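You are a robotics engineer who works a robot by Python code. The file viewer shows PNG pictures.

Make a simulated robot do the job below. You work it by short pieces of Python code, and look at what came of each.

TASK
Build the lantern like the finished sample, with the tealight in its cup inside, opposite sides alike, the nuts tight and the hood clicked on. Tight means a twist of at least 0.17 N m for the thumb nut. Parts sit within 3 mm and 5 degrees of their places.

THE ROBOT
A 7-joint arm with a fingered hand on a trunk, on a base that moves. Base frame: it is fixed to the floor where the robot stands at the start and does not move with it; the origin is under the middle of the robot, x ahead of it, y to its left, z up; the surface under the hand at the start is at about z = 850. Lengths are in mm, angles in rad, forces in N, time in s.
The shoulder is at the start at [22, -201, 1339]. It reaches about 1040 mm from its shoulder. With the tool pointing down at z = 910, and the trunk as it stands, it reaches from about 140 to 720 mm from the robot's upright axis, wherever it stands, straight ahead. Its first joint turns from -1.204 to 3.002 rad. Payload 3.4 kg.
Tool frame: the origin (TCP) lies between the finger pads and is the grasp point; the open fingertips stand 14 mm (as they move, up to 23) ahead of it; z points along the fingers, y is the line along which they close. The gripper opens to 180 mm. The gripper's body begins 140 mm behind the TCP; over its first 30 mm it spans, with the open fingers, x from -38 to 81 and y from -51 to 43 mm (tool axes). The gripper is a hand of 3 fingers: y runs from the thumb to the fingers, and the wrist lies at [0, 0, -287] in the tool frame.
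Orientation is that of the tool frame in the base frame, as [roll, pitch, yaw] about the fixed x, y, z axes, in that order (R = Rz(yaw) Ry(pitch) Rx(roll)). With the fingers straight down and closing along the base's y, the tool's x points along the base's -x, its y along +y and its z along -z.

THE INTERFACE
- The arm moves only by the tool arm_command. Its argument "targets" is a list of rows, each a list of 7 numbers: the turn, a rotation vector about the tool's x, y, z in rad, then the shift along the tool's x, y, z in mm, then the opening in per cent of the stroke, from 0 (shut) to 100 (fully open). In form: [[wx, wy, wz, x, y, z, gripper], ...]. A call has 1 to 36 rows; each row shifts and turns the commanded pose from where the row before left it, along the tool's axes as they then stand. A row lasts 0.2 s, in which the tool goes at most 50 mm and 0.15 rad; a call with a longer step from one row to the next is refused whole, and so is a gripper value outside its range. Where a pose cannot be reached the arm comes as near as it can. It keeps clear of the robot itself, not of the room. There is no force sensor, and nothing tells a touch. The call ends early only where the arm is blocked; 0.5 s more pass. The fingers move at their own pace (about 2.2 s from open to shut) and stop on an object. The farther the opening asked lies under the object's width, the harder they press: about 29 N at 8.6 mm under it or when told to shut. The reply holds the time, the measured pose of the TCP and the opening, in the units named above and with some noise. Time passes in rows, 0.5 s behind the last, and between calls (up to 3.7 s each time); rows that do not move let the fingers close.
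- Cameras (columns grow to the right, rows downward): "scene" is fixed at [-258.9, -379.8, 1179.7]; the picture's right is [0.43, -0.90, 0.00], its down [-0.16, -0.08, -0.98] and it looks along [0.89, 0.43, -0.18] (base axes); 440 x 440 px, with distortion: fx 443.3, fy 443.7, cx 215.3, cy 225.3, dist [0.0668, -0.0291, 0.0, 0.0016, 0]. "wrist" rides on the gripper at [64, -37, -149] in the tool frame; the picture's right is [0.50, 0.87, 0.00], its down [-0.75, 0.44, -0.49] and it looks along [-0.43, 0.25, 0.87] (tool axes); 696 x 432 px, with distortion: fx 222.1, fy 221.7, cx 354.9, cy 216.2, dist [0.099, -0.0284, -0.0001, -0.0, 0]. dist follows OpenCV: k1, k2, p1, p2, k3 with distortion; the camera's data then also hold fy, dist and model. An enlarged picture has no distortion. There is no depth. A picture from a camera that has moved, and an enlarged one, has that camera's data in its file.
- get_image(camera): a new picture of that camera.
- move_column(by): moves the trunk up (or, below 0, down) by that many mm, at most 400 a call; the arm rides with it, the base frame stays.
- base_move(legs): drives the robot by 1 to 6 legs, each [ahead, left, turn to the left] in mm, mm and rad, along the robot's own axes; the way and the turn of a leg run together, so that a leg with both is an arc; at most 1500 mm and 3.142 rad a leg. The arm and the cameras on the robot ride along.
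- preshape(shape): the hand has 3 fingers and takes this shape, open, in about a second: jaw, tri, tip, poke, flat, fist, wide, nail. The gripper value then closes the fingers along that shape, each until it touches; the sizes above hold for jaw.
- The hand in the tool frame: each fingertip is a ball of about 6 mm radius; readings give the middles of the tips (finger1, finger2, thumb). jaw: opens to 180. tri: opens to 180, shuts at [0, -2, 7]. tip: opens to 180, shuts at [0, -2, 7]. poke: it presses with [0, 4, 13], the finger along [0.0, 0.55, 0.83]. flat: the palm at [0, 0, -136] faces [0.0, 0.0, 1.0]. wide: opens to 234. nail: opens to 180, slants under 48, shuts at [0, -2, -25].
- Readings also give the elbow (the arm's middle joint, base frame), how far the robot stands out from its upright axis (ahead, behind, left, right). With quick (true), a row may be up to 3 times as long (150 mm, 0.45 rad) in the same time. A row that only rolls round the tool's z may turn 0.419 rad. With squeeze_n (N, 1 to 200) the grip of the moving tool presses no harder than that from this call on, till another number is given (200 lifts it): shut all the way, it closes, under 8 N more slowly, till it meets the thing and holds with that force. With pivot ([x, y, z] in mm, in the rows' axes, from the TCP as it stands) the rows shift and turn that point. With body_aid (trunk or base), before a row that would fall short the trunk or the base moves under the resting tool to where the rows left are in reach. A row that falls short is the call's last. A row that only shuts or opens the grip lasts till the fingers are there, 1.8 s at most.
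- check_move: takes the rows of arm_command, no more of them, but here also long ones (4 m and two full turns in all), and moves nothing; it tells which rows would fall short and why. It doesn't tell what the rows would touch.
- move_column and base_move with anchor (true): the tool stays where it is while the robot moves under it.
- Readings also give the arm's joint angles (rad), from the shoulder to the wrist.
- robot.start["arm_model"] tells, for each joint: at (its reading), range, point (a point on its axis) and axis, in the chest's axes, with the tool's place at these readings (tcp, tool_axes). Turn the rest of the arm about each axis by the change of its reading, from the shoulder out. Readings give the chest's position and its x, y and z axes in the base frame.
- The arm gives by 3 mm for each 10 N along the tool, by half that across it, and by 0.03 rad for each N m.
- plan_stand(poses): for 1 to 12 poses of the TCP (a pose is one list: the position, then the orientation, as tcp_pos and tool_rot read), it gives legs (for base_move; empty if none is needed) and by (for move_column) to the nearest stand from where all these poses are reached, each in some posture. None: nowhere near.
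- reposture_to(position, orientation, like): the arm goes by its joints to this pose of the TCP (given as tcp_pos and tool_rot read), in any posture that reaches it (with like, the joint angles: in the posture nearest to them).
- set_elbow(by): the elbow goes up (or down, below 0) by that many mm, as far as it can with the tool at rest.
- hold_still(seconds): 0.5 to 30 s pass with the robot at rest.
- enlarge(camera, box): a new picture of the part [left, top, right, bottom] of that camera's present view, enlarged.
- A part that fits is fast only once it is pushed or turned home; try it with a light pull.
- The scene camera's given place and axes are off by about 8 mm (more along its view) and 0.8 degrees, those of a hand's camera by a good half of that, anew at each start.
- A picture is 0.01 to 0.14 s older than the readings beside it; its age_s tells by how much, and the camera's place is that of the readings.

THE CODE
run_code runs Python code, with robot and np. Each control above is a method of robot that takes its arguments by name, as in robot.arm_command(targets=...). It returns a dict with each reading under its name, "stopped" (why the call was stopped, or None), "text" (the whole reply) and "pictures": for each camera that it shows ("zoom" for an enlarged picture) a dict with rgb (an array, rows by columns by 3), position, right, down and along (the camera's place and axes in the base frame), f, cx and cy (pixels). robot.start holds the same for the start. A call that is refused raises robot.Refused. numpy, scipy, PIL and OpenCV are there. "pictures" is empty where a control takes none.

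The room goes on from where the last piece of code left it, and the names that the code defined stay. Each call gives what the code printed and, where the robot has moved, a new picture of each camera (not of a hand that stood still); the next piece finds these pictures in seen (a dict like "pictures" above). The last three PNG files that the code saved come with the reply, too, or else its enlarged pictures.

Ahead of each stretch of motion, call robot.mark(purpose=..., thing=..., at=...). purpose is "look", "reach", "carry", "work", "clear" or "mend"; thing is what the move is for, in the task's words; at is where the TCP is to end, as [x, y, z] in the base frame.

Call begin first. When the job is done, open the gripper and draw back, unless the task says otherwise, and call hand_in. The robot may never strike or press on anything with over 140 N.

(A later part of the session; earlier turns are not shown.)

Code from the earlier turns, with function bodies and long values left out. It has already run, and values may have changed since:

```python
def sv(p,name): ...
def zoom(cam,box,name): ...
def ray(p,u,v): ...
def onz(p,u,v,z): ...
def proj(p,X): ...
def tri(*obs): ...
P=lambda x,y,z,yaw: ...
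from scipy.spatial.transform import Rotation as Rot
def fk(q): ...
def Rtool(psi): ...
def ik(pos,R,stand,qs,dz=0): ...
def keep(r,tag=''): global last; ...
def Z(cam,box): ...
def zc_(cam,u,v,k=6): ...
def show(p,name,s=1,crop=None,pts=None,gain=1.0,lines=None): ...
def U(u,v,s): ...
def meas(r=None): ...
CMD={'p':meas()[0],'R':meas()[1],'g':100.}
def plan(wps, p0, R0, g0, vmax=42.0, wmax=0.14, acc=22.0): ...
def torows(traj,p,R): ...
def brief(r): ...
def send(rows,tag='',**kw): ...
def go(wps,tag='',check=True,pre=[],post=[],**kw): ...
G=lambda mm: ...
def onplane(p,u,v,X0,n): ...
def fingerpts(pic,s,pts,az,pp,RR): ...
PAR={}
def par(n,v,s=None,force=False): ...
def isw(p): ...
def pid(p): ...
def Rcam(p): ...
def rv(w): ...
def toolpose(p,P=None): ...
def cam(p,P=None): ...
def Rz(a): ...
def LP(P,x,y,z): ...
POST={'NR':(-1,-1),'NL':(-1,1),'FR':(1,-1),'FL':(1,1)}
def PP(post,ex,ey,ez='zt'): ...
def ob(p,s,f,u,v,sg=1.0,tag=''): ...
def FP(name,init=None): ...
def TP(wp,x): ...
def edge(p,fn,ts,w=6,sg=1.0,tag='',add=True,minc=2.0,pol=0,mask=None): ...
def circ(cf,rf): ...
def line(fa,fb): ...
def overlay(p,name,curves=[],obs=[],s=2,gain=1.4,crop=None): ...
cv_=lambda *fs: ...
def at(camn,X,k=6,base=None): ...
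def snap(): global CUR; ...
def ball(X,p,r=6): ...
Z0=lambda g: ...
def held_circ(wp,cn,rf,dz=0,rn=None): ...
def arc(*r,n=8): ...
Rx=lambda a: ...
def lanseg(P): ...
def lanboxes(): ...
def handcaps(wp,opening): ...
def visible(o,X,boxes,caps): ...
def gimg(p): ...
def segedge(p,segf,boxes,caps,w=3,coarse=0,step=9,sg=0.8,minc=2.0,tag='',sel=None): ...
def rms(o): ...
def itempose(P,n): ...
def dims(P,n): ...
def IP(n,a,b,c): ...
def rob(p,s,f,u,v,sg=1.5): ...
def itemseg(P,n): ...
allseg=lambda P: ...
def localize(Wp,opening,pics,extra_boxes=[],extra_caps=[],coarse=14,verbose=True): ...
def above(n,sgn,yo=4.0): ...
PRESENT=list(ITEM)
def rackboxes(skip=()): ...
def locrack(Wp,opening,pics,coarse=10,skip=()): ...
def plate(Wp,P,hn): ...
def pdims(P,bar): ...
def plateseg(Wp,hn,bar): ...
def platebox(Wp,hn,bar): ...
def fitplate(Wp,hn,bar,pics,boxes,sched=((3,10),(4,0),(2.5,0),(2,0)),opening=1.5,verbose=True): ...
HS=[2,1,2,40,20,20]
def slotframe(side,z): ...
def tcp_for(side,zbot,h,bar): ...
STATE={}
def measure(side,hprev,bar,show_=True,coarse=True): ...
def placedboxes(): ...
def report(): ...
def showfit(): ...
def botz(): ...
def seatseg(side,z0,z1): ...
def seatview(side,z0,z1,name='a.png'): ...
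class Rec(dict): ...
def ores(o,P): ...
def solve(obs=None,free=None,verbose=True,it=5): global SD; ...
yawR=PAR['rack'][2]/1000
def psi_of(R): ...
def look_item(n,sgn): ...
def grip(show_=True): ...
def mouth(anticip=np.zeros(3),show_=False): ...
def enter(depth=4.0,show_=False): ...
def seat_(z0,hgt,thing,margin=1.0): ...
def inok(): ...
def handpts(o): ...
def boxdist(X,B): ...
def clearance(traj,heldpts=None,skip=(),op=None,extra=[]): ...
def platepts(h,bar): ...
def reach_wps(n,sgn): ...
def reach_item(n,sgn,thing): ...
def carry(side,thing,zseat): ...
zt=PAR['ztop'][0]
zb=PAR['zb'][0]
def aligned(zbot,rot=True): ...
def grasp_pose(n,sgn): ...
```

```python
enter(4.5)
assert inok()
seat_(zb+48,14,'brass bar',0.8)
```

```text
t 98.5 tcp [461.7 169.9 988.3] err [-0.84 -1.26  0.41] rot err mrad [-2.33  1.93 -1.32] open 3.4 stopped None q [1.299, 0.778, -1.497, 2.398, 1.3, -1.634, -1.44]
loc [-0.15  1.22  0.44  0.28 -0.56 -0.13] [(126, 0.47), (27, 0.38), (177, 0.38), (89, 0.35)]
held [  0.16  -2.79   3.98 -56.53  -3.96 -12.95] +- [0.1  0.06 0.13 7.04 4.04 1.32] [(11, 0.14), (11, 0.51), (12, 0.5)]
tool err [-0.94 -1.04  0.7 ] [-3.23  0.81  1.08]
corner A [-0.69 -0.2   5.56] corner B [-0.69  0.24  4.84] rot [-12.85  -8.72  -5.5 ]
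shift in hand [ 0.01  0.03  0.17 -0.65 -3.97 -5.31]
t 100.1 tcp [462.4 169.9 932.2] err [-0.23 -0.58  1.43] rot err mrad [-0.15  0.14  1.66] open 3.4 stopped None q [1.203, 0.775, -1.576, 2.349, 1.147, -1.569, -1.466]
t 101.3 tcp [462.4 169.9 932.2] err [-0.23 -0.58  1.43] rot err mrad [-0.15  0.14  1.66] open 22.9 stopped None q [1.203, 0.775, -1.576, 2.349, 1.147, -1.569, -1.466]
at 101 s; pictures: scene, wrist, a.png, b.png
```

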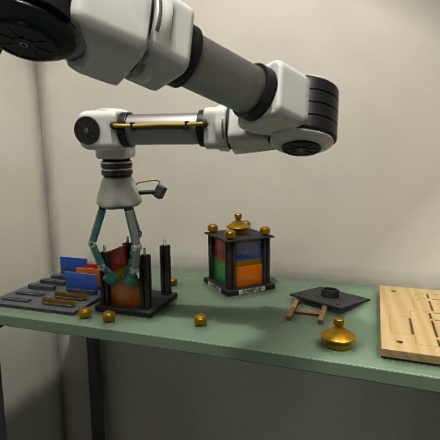

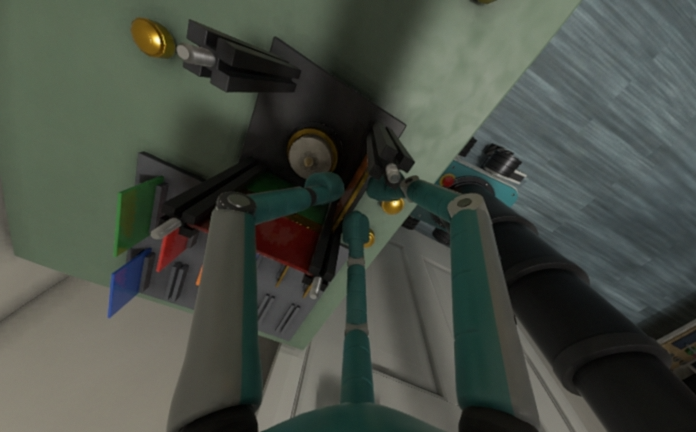

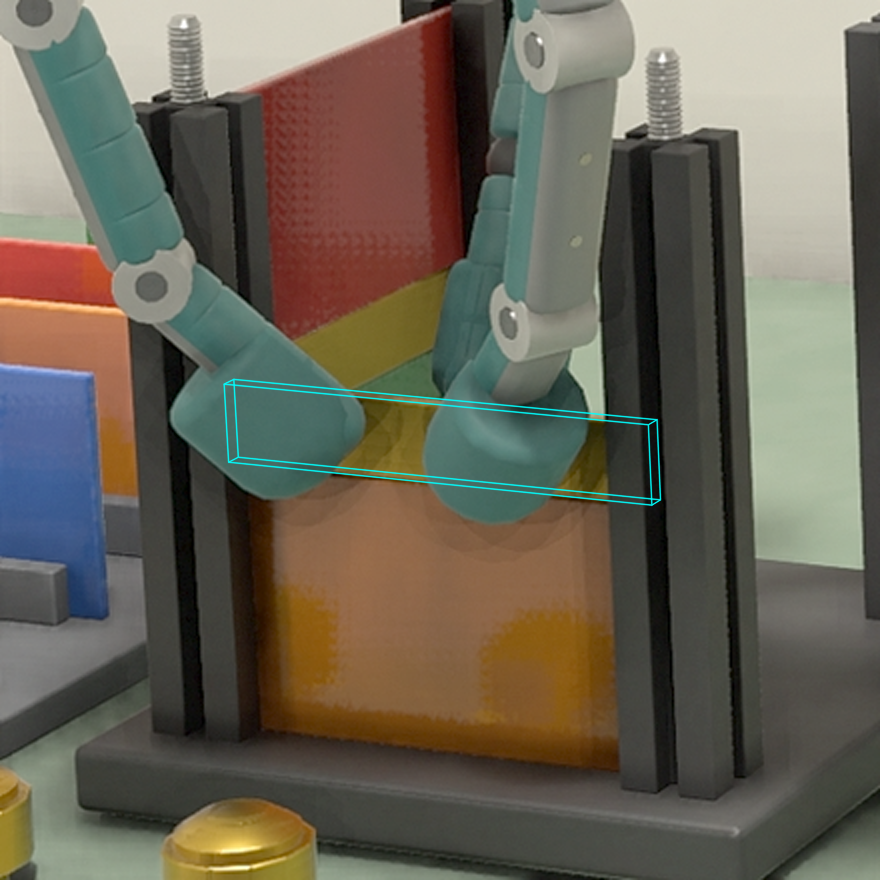

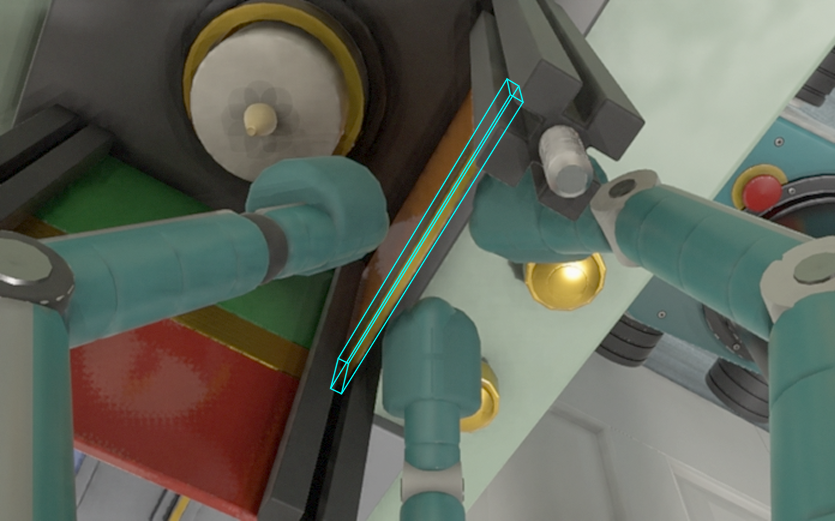

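```python
BIAS=np.array([1.8,2.0,-0.7])
reach_item('blueL',+1,'blue pane')
```

```text
clear [2, 7, 8, 17, 22, 31, 47, 62, 82, 104, 101, 79, 55, 43, 35, 30]
t 105.1 tcp [609.  447.6 904. ] err [-0.75  0.03  0.74] rot err mrad [-0.38  3.57 -3.69] open 25.1 stopped None q [1.307, -0.052, -1.573, 1.154, 1.319, -1.473, -1.831]
loc [-1.13 -0.48  1.18 -0.66 -1.1  -0.14] [(60, 0.6), (90, 0.62), (11, 0.93), (13, 0.51)]
tool err [-1.89 -1.35  0.99] [-1.59  1.45 -2.51] to go (tool) [ 0.65 -0.83  2.29]
at 105 s; pictures: scene, wrist, a.png, b.png
```

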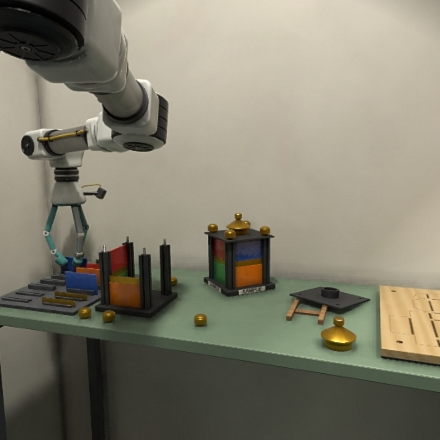

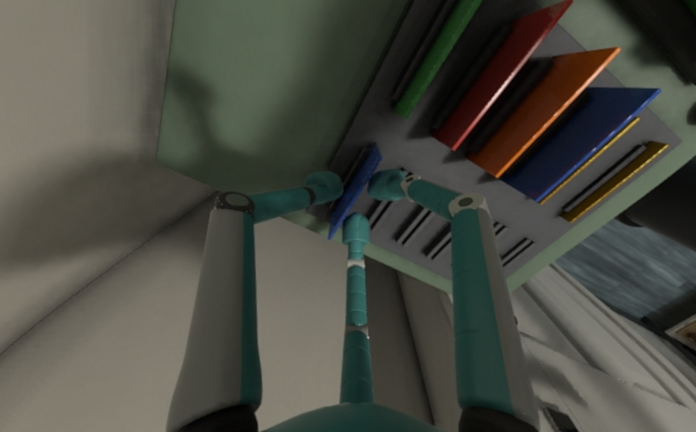

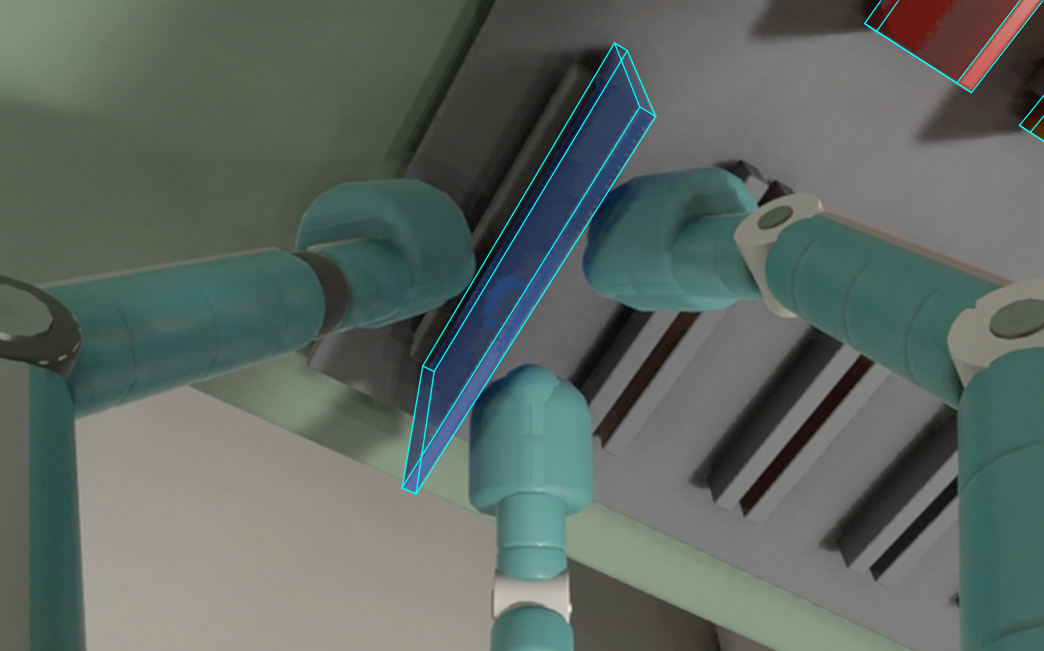

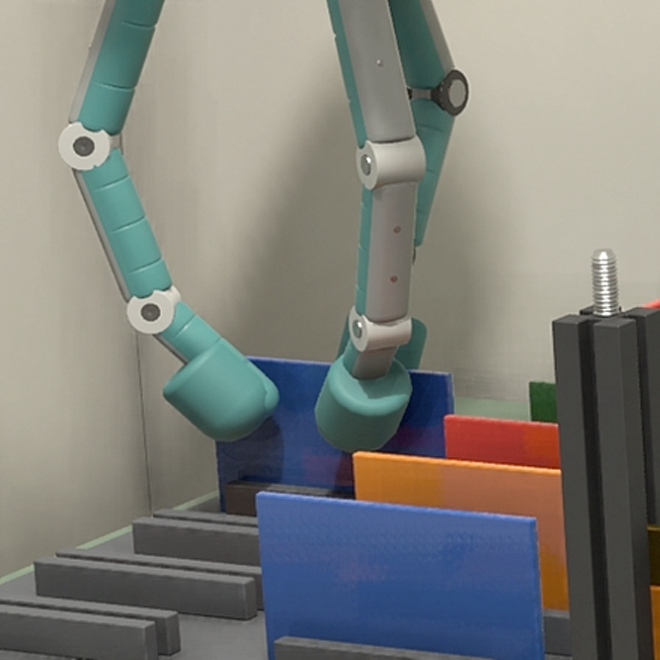

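```python
grip(False)
assert last['opening']<5 and abs(STATE['h'][2]+5)<3
carry('near','blue pane',zb+62)
```

```text
t 106.9 tcp [611.  447.4 902.3] err [0.36 0.4  1.33] rot err mrad [-0.38  3.57 -3.69] open 1.3 stopped None q [1.304, -0.056, -1.574, 1.145, 1.318, -1.47, -1.836]
[[4.7, 4.2, 7.2], [-4.3, 4.6, 6.9], [-0.1, -7.0, 6.9]]
loc [-0.86  0.27  0.53 -0.25 -1.11  0.74] [(17, 0.41), (79, 0.62)]
expected [ 0.22 -2.06 -5.42]
held [  0.09  -1.72  -5.66  -4.03 -12.26  -1.59] +- [0.15 0.08 0.18 4.64 4.98 2.15] [(36, 0.74), (30, 0.94), (12, 0.62)]
clear [28, 28, 28, 28, 45, 72, 93, 84, 52, 36, 39, 34, 28, 21, 10, 3]
t 110.6 tcp [ 462.5  171.6 1035.3] err [-1.24  1.22  0.18] rot err mrad [-1.37  3.47 -1.98] open 1.4 stopped None q [1.36, 0.764, -1.395, 2.375, 1.482, -1.703, -1.459]
loc [ 0.79  0.82 -0.29  0.26  0.13 -0.02] [(109, 0.49), (11, 0.25), (148, 0.45), (97, 0.42)]
held [  0.16  -2.18  -3.68 -22.18 -18.66   5.9 ] +- [0.09 0.06 0.12 2.37 2.98 1.57] [(22, 0.6), (15, 0.89), (41, 0.49)]
tool err [-1.39 -0.77 -0.03] [-1.31  3.39 -0.37]
corner A [ -0.85   1.39 -14.14] corner B [ -0.84   0.86 -15.59] rot [-25.68 -17.72   6.32]
at 111 s; pictures: scene, wrist, a.png, b.png, c.png
```

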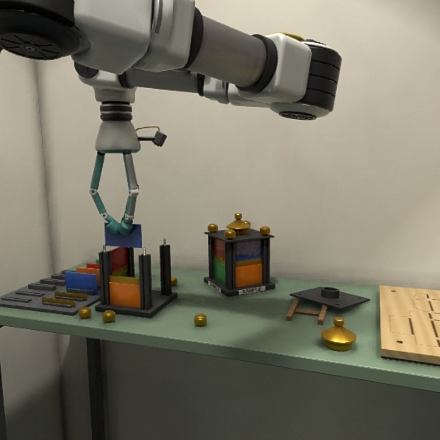

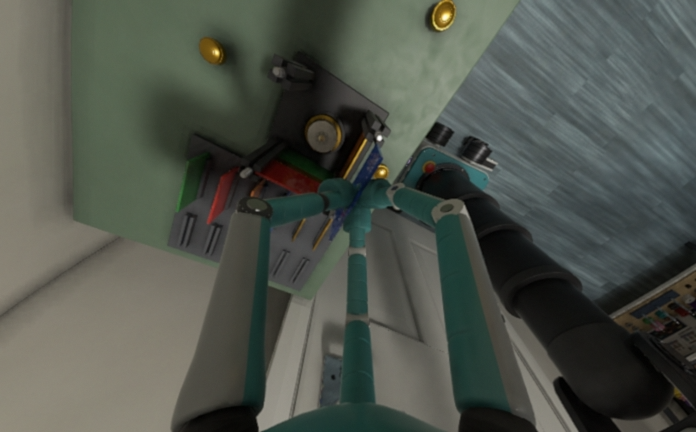

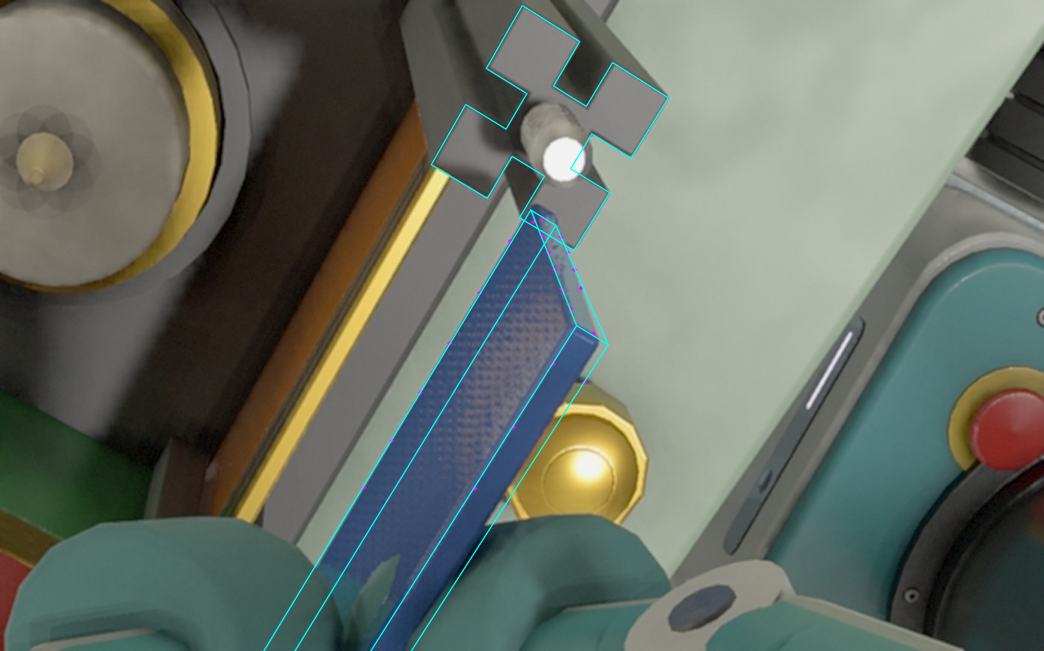

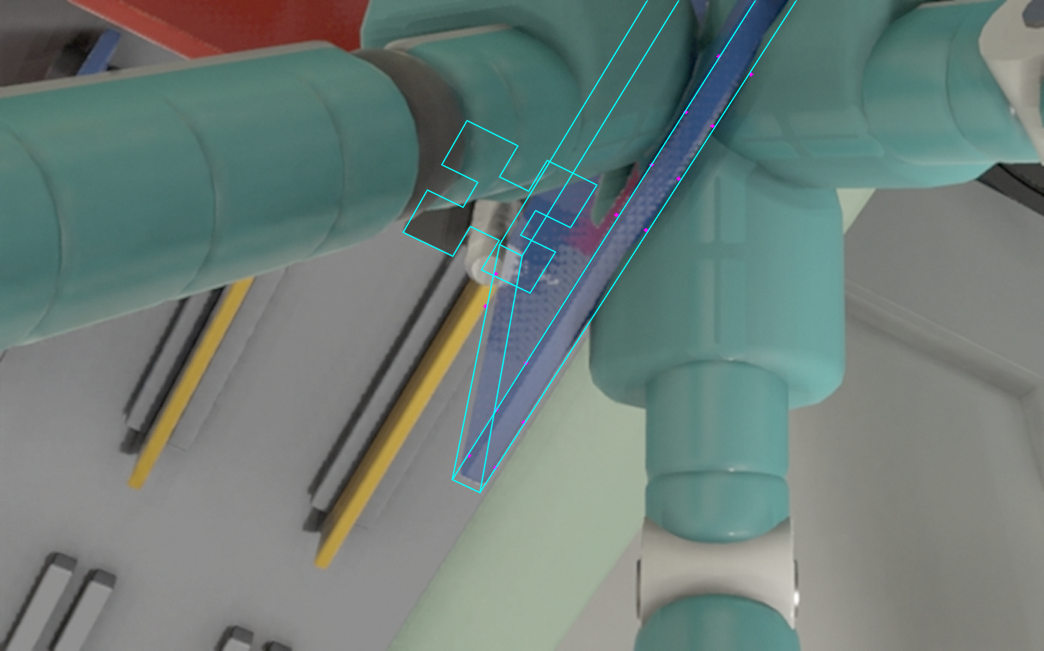

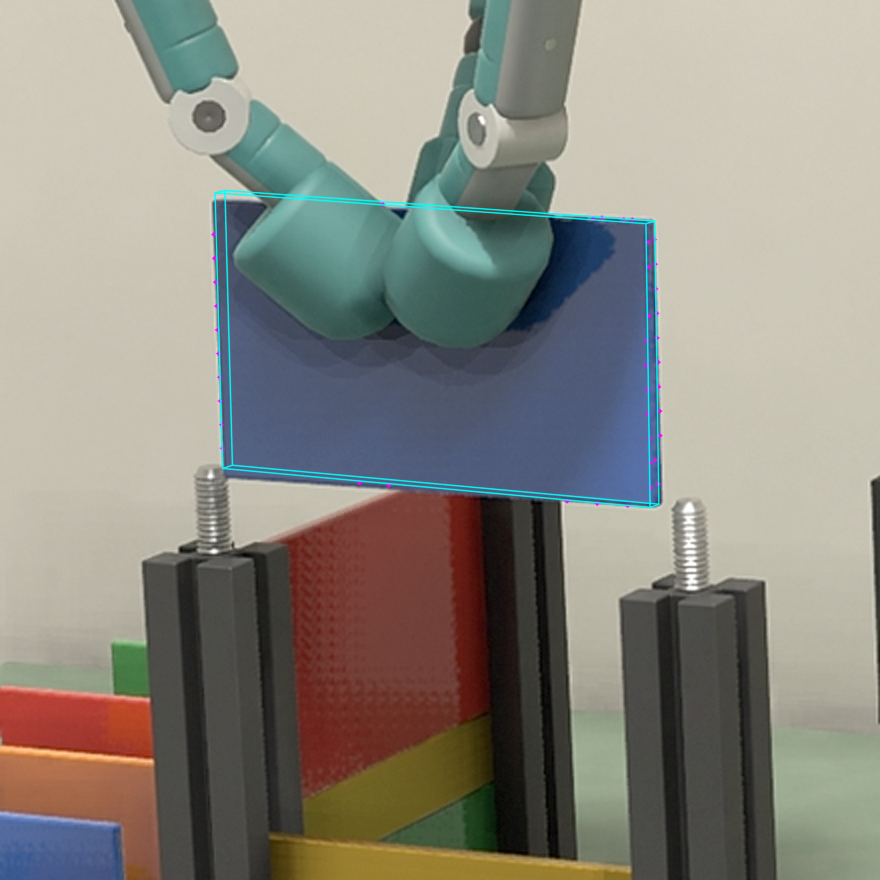

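```python
def refit(init=None,sched=((8,0),(6,0),(4,0),(2.5,0),(2,0))):
    hn=STATE['hn']
    if init is not None: par(hn,init,HS,force=True)
    STATE['EP']=fitplate(STATE['W'],hn,STATE['bar'],list(STATE['pics']),lanboxes(),sched=sched);report()
refit([0.3,-2,-2.8,-15,0,0]);showfit()
```

```text
held [ -0.13  -2.25  -2.93 -30.7    4.98  -8.21] +- [0.08 0.05 0.1  2.38 2.64 1.35] [(25, 0.34), (23, 0.36), (52, 0.56)]
tool err [-1.39 -0.77 -0.03] [-1.31  3.39 -0.37]
corner A [ -0.01   1.13 -14.35] corner B [ -0.     1.79 -13.88] rot [-34.22   5.89  -7.83]
at 111 s; pictures: a.png, b.png, c.png
```

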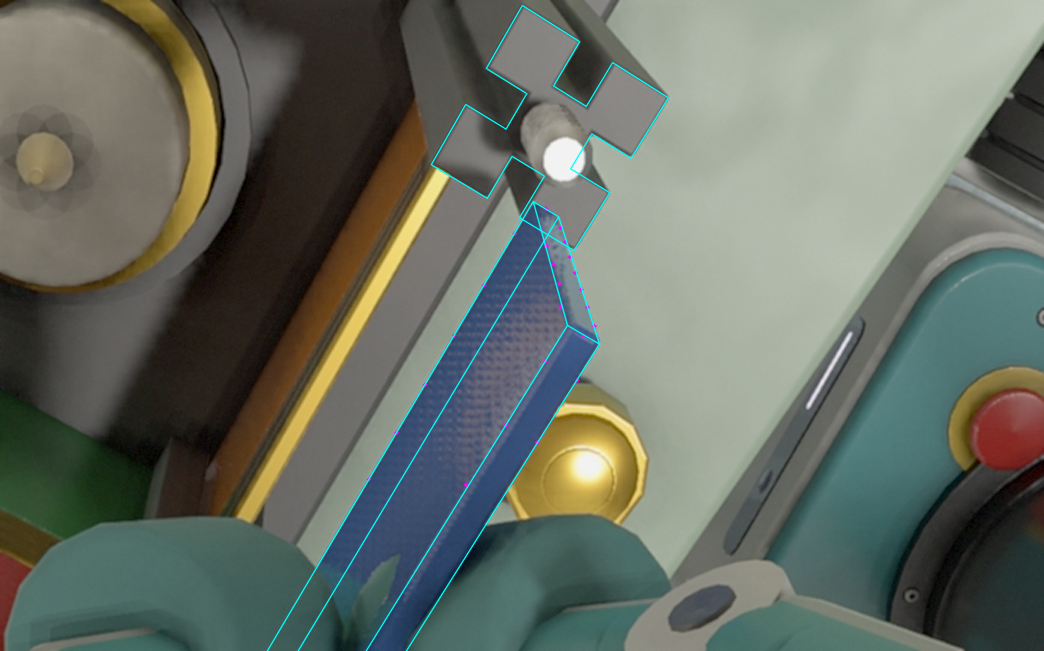

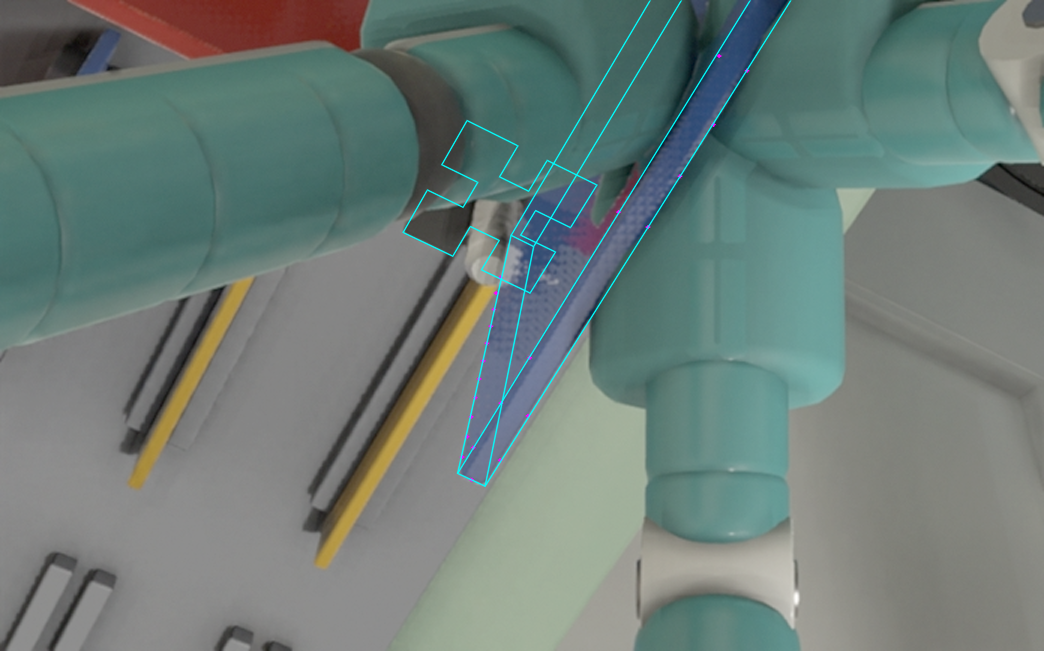

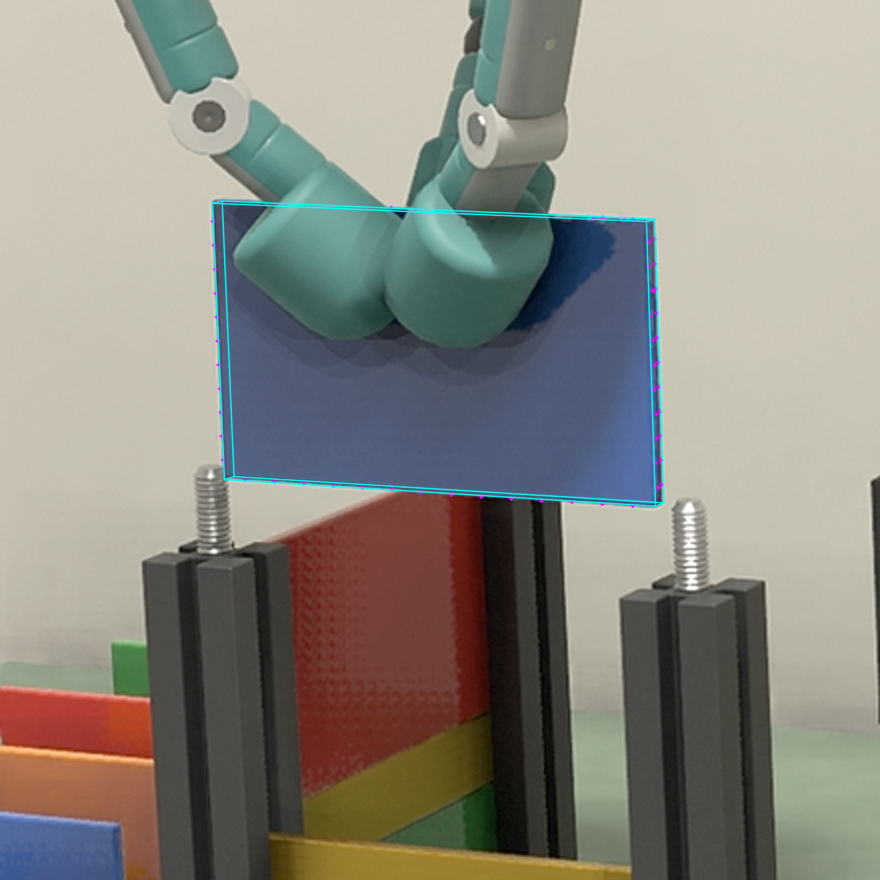

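```python
def mouth(anticip=np.zeros(3),show_=False):
    p1,R1=aligned(min(zt+14,botz()-5));p2_,_=aligned(zt+2.5)
    go([dict(p=p1+anticip,R=R1,v=7,r=2),dict(p=p2_+anticip,v=7)],'mouth')
    measure(STATE['side'],PAR[STATE['hn']],STATE['bar'],coarse=False,show_=show_)
    if not show_:
        S=list(plateseg(STATE['W'],STATE['hn'],STATE['bar'])(PAR));show(STATE['pics'][0],'a.png',1.2,gain=1.6);overlay(STATE['pics'][2],'b.png',S,s=1.5)
_fp=fitplate
def fitplate(Wp,hn,bar,pics,boxes,sched=None,opening=1.5,verbose=True):
    # try several schedules, keep the one whose edges agree best
    h0=PAR[hn].copy();best=None
    for sc in ([sched] if sched else [])+[((3,8),(4,0),(2.5,0),(2,0)),((8,0),(6,0),(4,0),(2.5,0),(2,0))]:
        PAR[hn]=h0.copy();E=_fp(Wp,hn,bar,pics,boxes,sc,opening,False)
        score=sum(np.exp(-0.5*(ores(e,PAR)*e[3]/0.8)**2).sum() for e in E)
        if best is None or score>best[0]: best=(score,PAR[hn].copy(),E)
    PAR[hn]=best[1]
    if verbose: print('held',PAR[hn],'score',round(best[0]),[rms(e) for e in best[2]])
    return best[2]
mouth()
```

```text
t 111.6 tcp [ 463.1  170.6 1024.5] err [-0.78  0.46  1.04] rot err mrad [-1.96 -0.6  -0.24] open 1.4 stopped None q [1.337, 0.773, -1.415, 2.4, 1.412, -1.689, -1.438]
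loc [1.17 0.98 0.42 1.25 0.94 0.92] [(109, 0.38), (11, 0.24), (161, 0.35), (97, 0.39)]
held [ -0.25  -2.27  -2.93 -31.5    6.52  -8.35] score 77 [(23, 0.17), (22, 0.38), (48, 0.41)]
tool err [-1.01 -0.21  1.39] [-1.74  0.1  -1.73]
corner A [-0.52 -0.51 -4.03] corner B [-0.52 -0.61 -3.84] rot [-1.57  2.34  1.22]
at 112 s; pictures: scene, wrist, a.png, b.png
```

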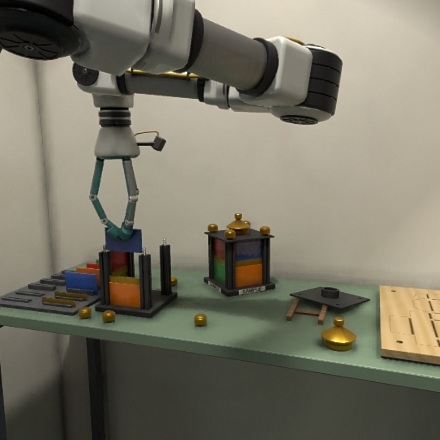

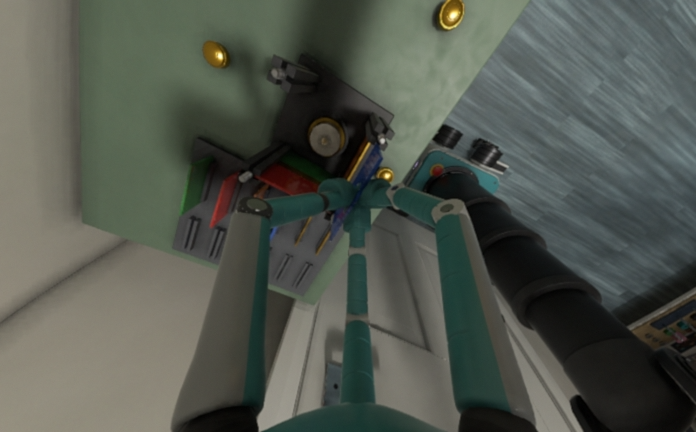

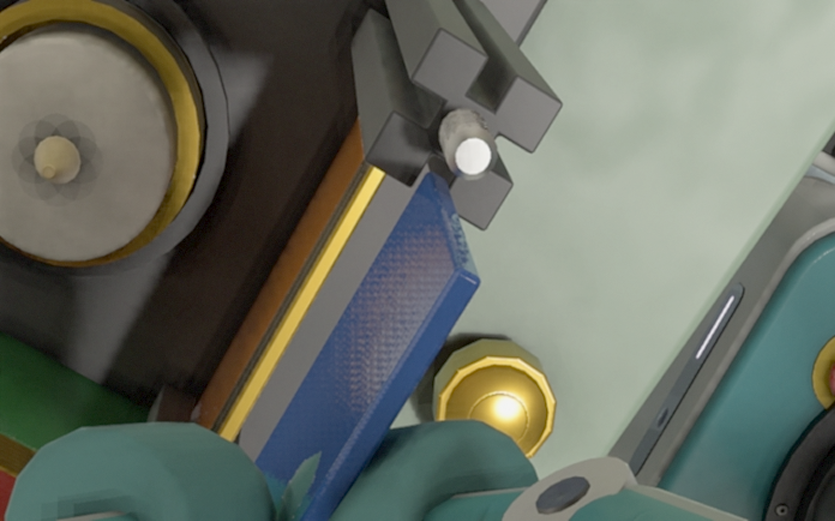

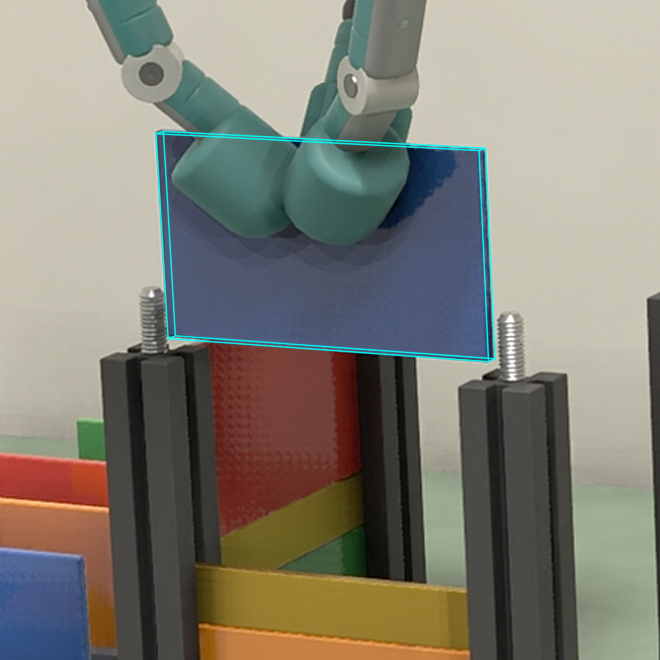

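```python
enter(4.5)
assert inok()
seat_(zb+62,48,'blue pane',0.8)
```

```text
t 112.7 tcp [ 463.6  169.2 1016.4] err [ 0.22 -0.36  1.37] rot err mrad [-1.96 -0.6  -0.24] open 1.4 stopped None q [1.323, 0.777, -1.429, 2.4, 1.388, -1.681, -1.443]
loc [ 0.19  0.82 -0.05  0.82 -0.38 -0.14] [(109, 0.45), (13, 0.13), (171, 0.37), (98, 0.33)]
held [ -0.22  -2.21  -2.56 -33.78  -0.68  -8.93] score 66 [(17, 0.22), (21, 0.42), (39, 0.25)]
tool err [-0.57 -1.1   1.42] [-1.97  0.18 -1.73]
corner A [ 0.63 -0.16  5.03] corner B [ 0.63 -0.21  4.65] rot [-3.92 -4.63  0.53]
shift in hand [ 0.03  0.06  0.37 -2.28 -7.2  -0.58]
t 114.1 tcp [462.9 170.  972.6] err [-0.23 -0.17  1.06] rot err mrad [-1.96 -0.6  -0.24] open 1.5 stopped None q [1.244, 0.771, -1.492, 2.375, 1.262, -1.635, -1.457]
t 115.4 tcp [461.3 171.4 971.7] err [-1.83  1.23  0.16] rot err mrad [-1.96 -0.6  -0.24] open 21.3 stopped None q [1.244, 0.771, -1.494, 2.375, 1.26, -1.634, -1.457]
at 115 s; pictures: scene, wrist, a.png, b.png
```

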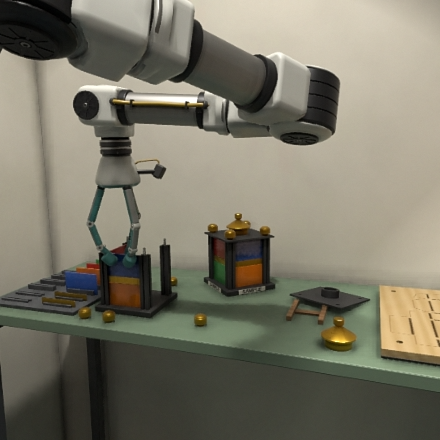

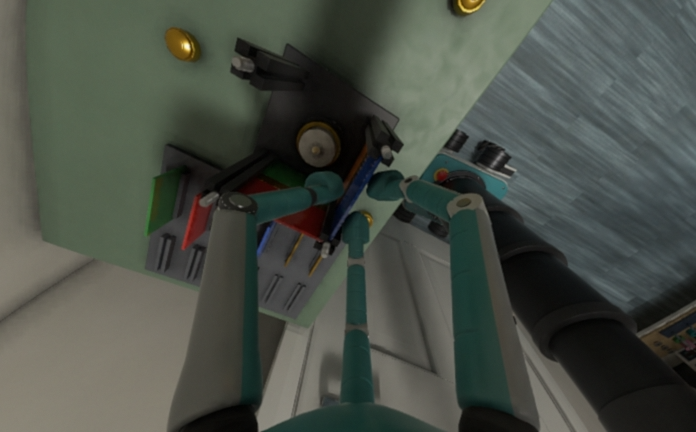

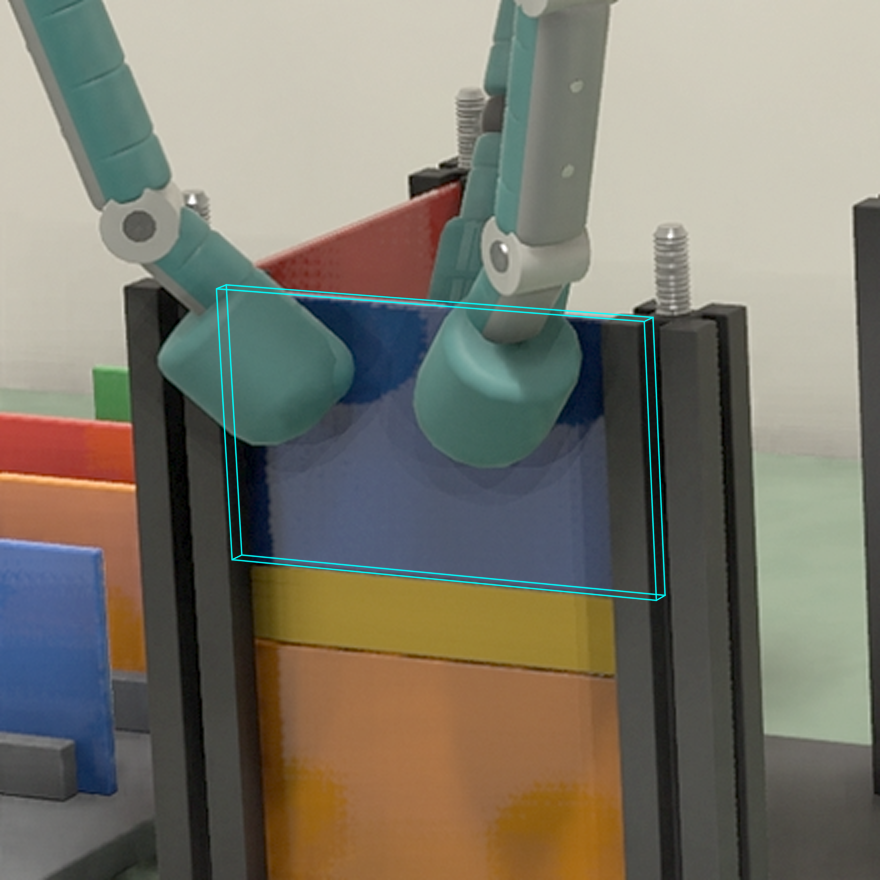

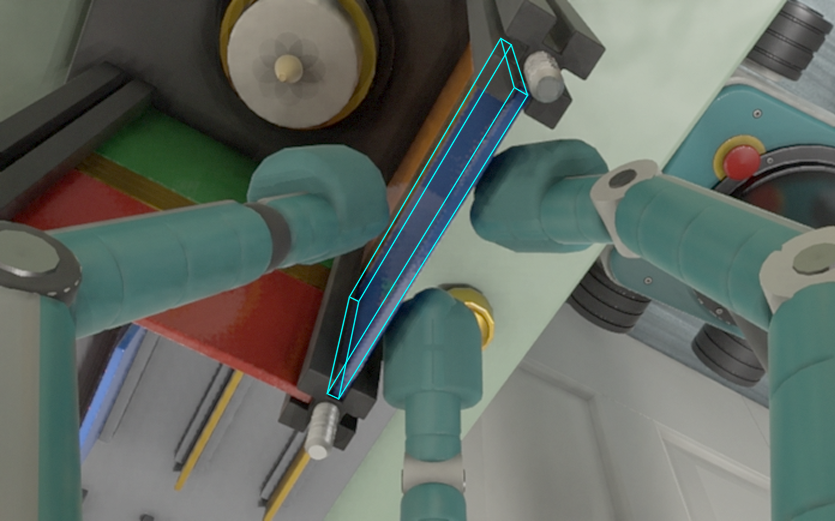

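```python
STATE['turn']=1
pg,wps=reach_wps('orangeR',-1);print(len(plan(wps,CMD['p'],CMD['R'],CMD['g'])))
BIAS=np.array([1.2,1.4,-0.7])
reach_item('orangeR',-1,'orange pane')
```

```text
30
clear [2, 4, 20, 25, 23, 23, 24, 24, 23, 23, 25, 29, 35, 39, 41, 43, 45, 48, 51, 56, 61, 65, 66, 67, 63, 59, 32, 20, 15, 12]
t 121.9 tcp [547.3 331.3 904.6] err [-1.1   0.78  1.34] rot err mrad [-4.37  3.14 -0.29] open 23.0 stopped None q [1.189, 0.307, -1.494, 1.744, 1.199, -1.597, 1.506]
loc [-1.58 -0.44  0.57 -0.88 -0.    1.04] [(130, 0.51), (8, 0.45), (93, 0.81), (55, 0.43)]
tool err [-1.94 -0.04  0.95] [-2.28  1.47  2.64] to go (tool) [-1.43 -0.22  2.25]
at 122 s; pictures: scene, wrist, a.png, b.png
```

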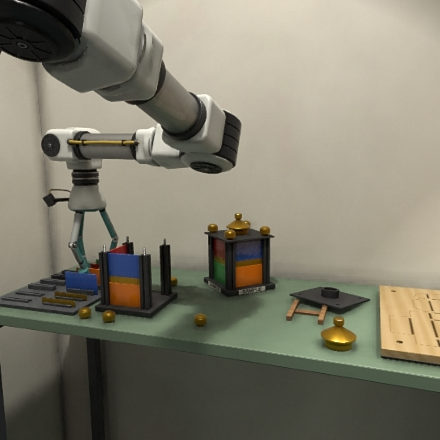

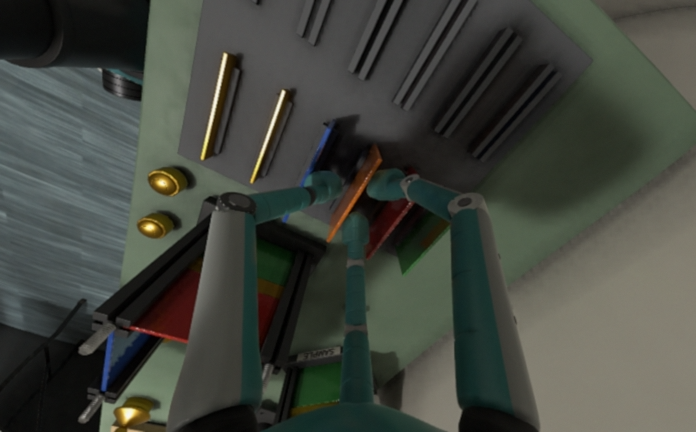

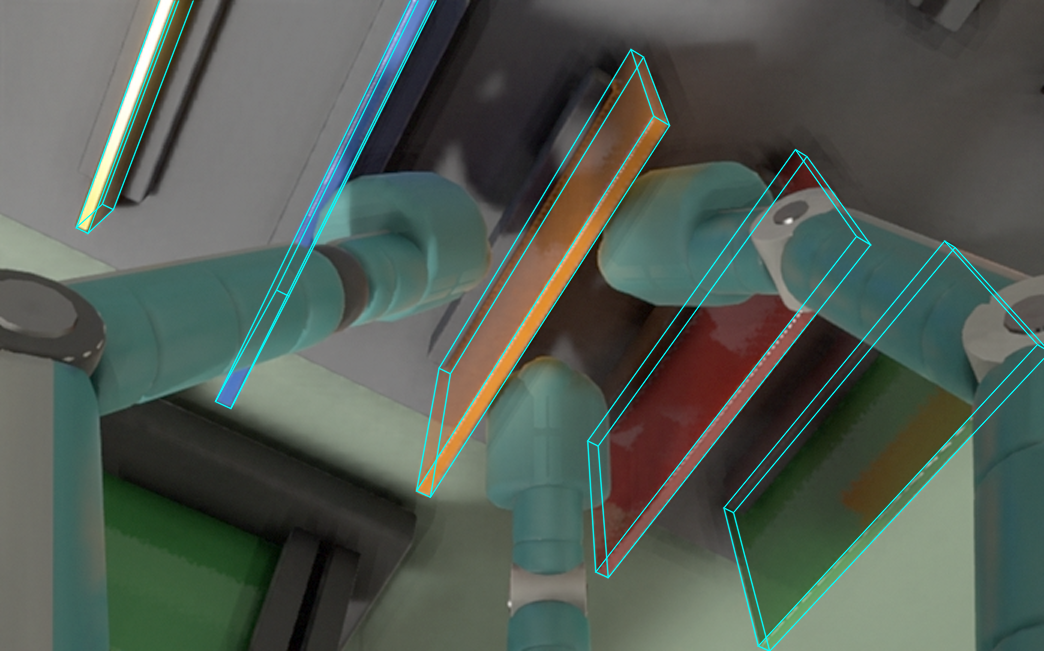

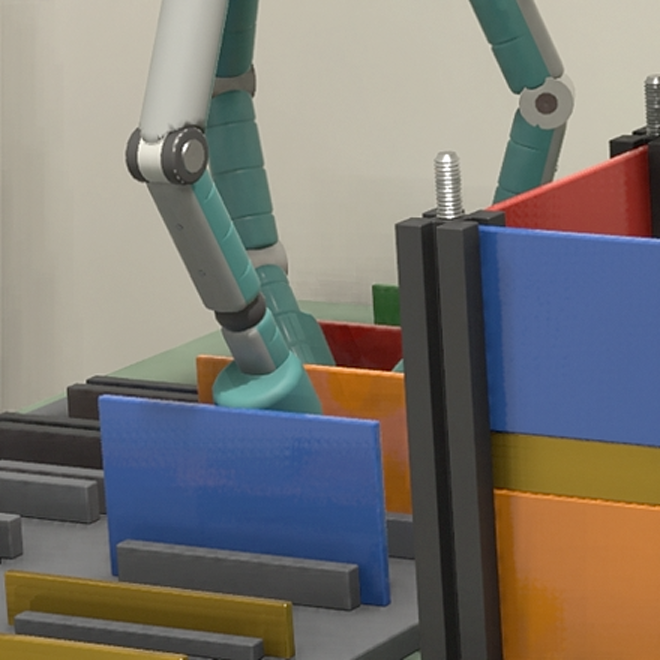

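```python
_fp2=fitplate
def fitplate(Wp,hn,bar,pics,boxes,**k): return _fp2(Wp,hn,bar,pics,boxes+placedboxes(),**k)
def grip(show_=True,sq=14):
    n=STATE['item'];bar=STATE['bar']
    r=go([dict(p=CMD['p']+STATE['dgrasp'],v=5,g=G(18))],'grip '+n,post=[Z0(0)],squeeze_n=sq);print(r['fingertips'])
    Wp=snap();o,R=itempose(PAR,n);top=o+[0,0,dims(PAR,n)[2]]
    wa=at('wrist',top,3);pics=[wa,zc_('wrist',450,90,3),zc_('wrist',270,90,3),zc_('wrist',400,290,3)]
    if len(PRESENT)>3: locrack(Wp,1.5,pics,skip=(n,))
    else: localize(Wp,1.5,[at('wrist',PP(k,'0','0','zt-25')(PAR),4) for k in POST],placedboxes())
    pt,Rt=toolpose(Wp);hn='h_'+pid(Wp)
    par(hn,np.r_[Rt.T@(top-pt),0,0,0],HS,force=True);print('expected',PAR[hn][:3]);s=at('scene',top);wb=at('wrist',top,5)
    E=fitplate(Wp,hn,bar,[wa,wb,s],rackboxes((n,))+lanboxes());STATE['h']=PAR[hn].copy()
    if show_:
        S=list(plateseg(Wp,hn,bar)(PAR));overlay(wb,'a.png',S,E,s=1.5);overlay(s,'b.png',S,E,s=1.5)
grip(False)
assert last['opening']<5 and abs(STATE['h'][2]+5)<3
carry('far','orange pane',zb)
```

```text
t 123.5 tcp [546.5 329.  900.3] err [-1.84 -0.07 -0.72] rot err mrad [-4.37  3.14 -0.29] open 0.0 stopped None q [1.185, 0.311, -1.496, 1.744, 1.196, -1.593, 1.504]
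[[4.1, 4.3, 7.2], [-5.8, 4.2, 7.5], [-0.2, -6.2, 7.4]]
loc [-1.25 -0.48  0.9   0.07 -0.78  1.75] [(95, 0.34), (81, 0.82), (38, 0.26)]
expected [ 0.46 -2.87 -5.67]
held [  0.46  -1.18  -6.49  30.33 -18.79   5.52] score 51 [(32, 0.33), (27, 0.48), (8, 0.6)]
clear [16, 19, 25, 34, 49, 34, 24, 28, 28, 21, 10, 3]
t 126.5 tcp [ 557.2  178.3 1033.8] err [-0.93 -1.65 -0.49] rot err mrad [-4.36  3.14  1.43] open 0.0 stopped None q [1.354, 0.695, -1.356, 2.086, 1.456, -1.723, 1.452]
loc [-0.65 -0.25  0.31 -0.39  1.73  0.69] [(99, 0.32), (118, 0.62), (41, 0.3), (91, 0.37)]
held [ 0.12 -1.65 -6.19 11.44 -8.66  5.14] score 78 [(27, 0.67), (27, 0.56), (55, 0.48)]
tool err [-2.04 -0.85  0.84] [-3.1   3.23  2.29]
corner A [ -0.81  -2.09 -16.95] corner B [ -0.8   -2.32 -17.89] rot [ 14.97 -11.41   2.86]
at 126 s; pictures: scene, wrist, a.png, b.png, c.png
```

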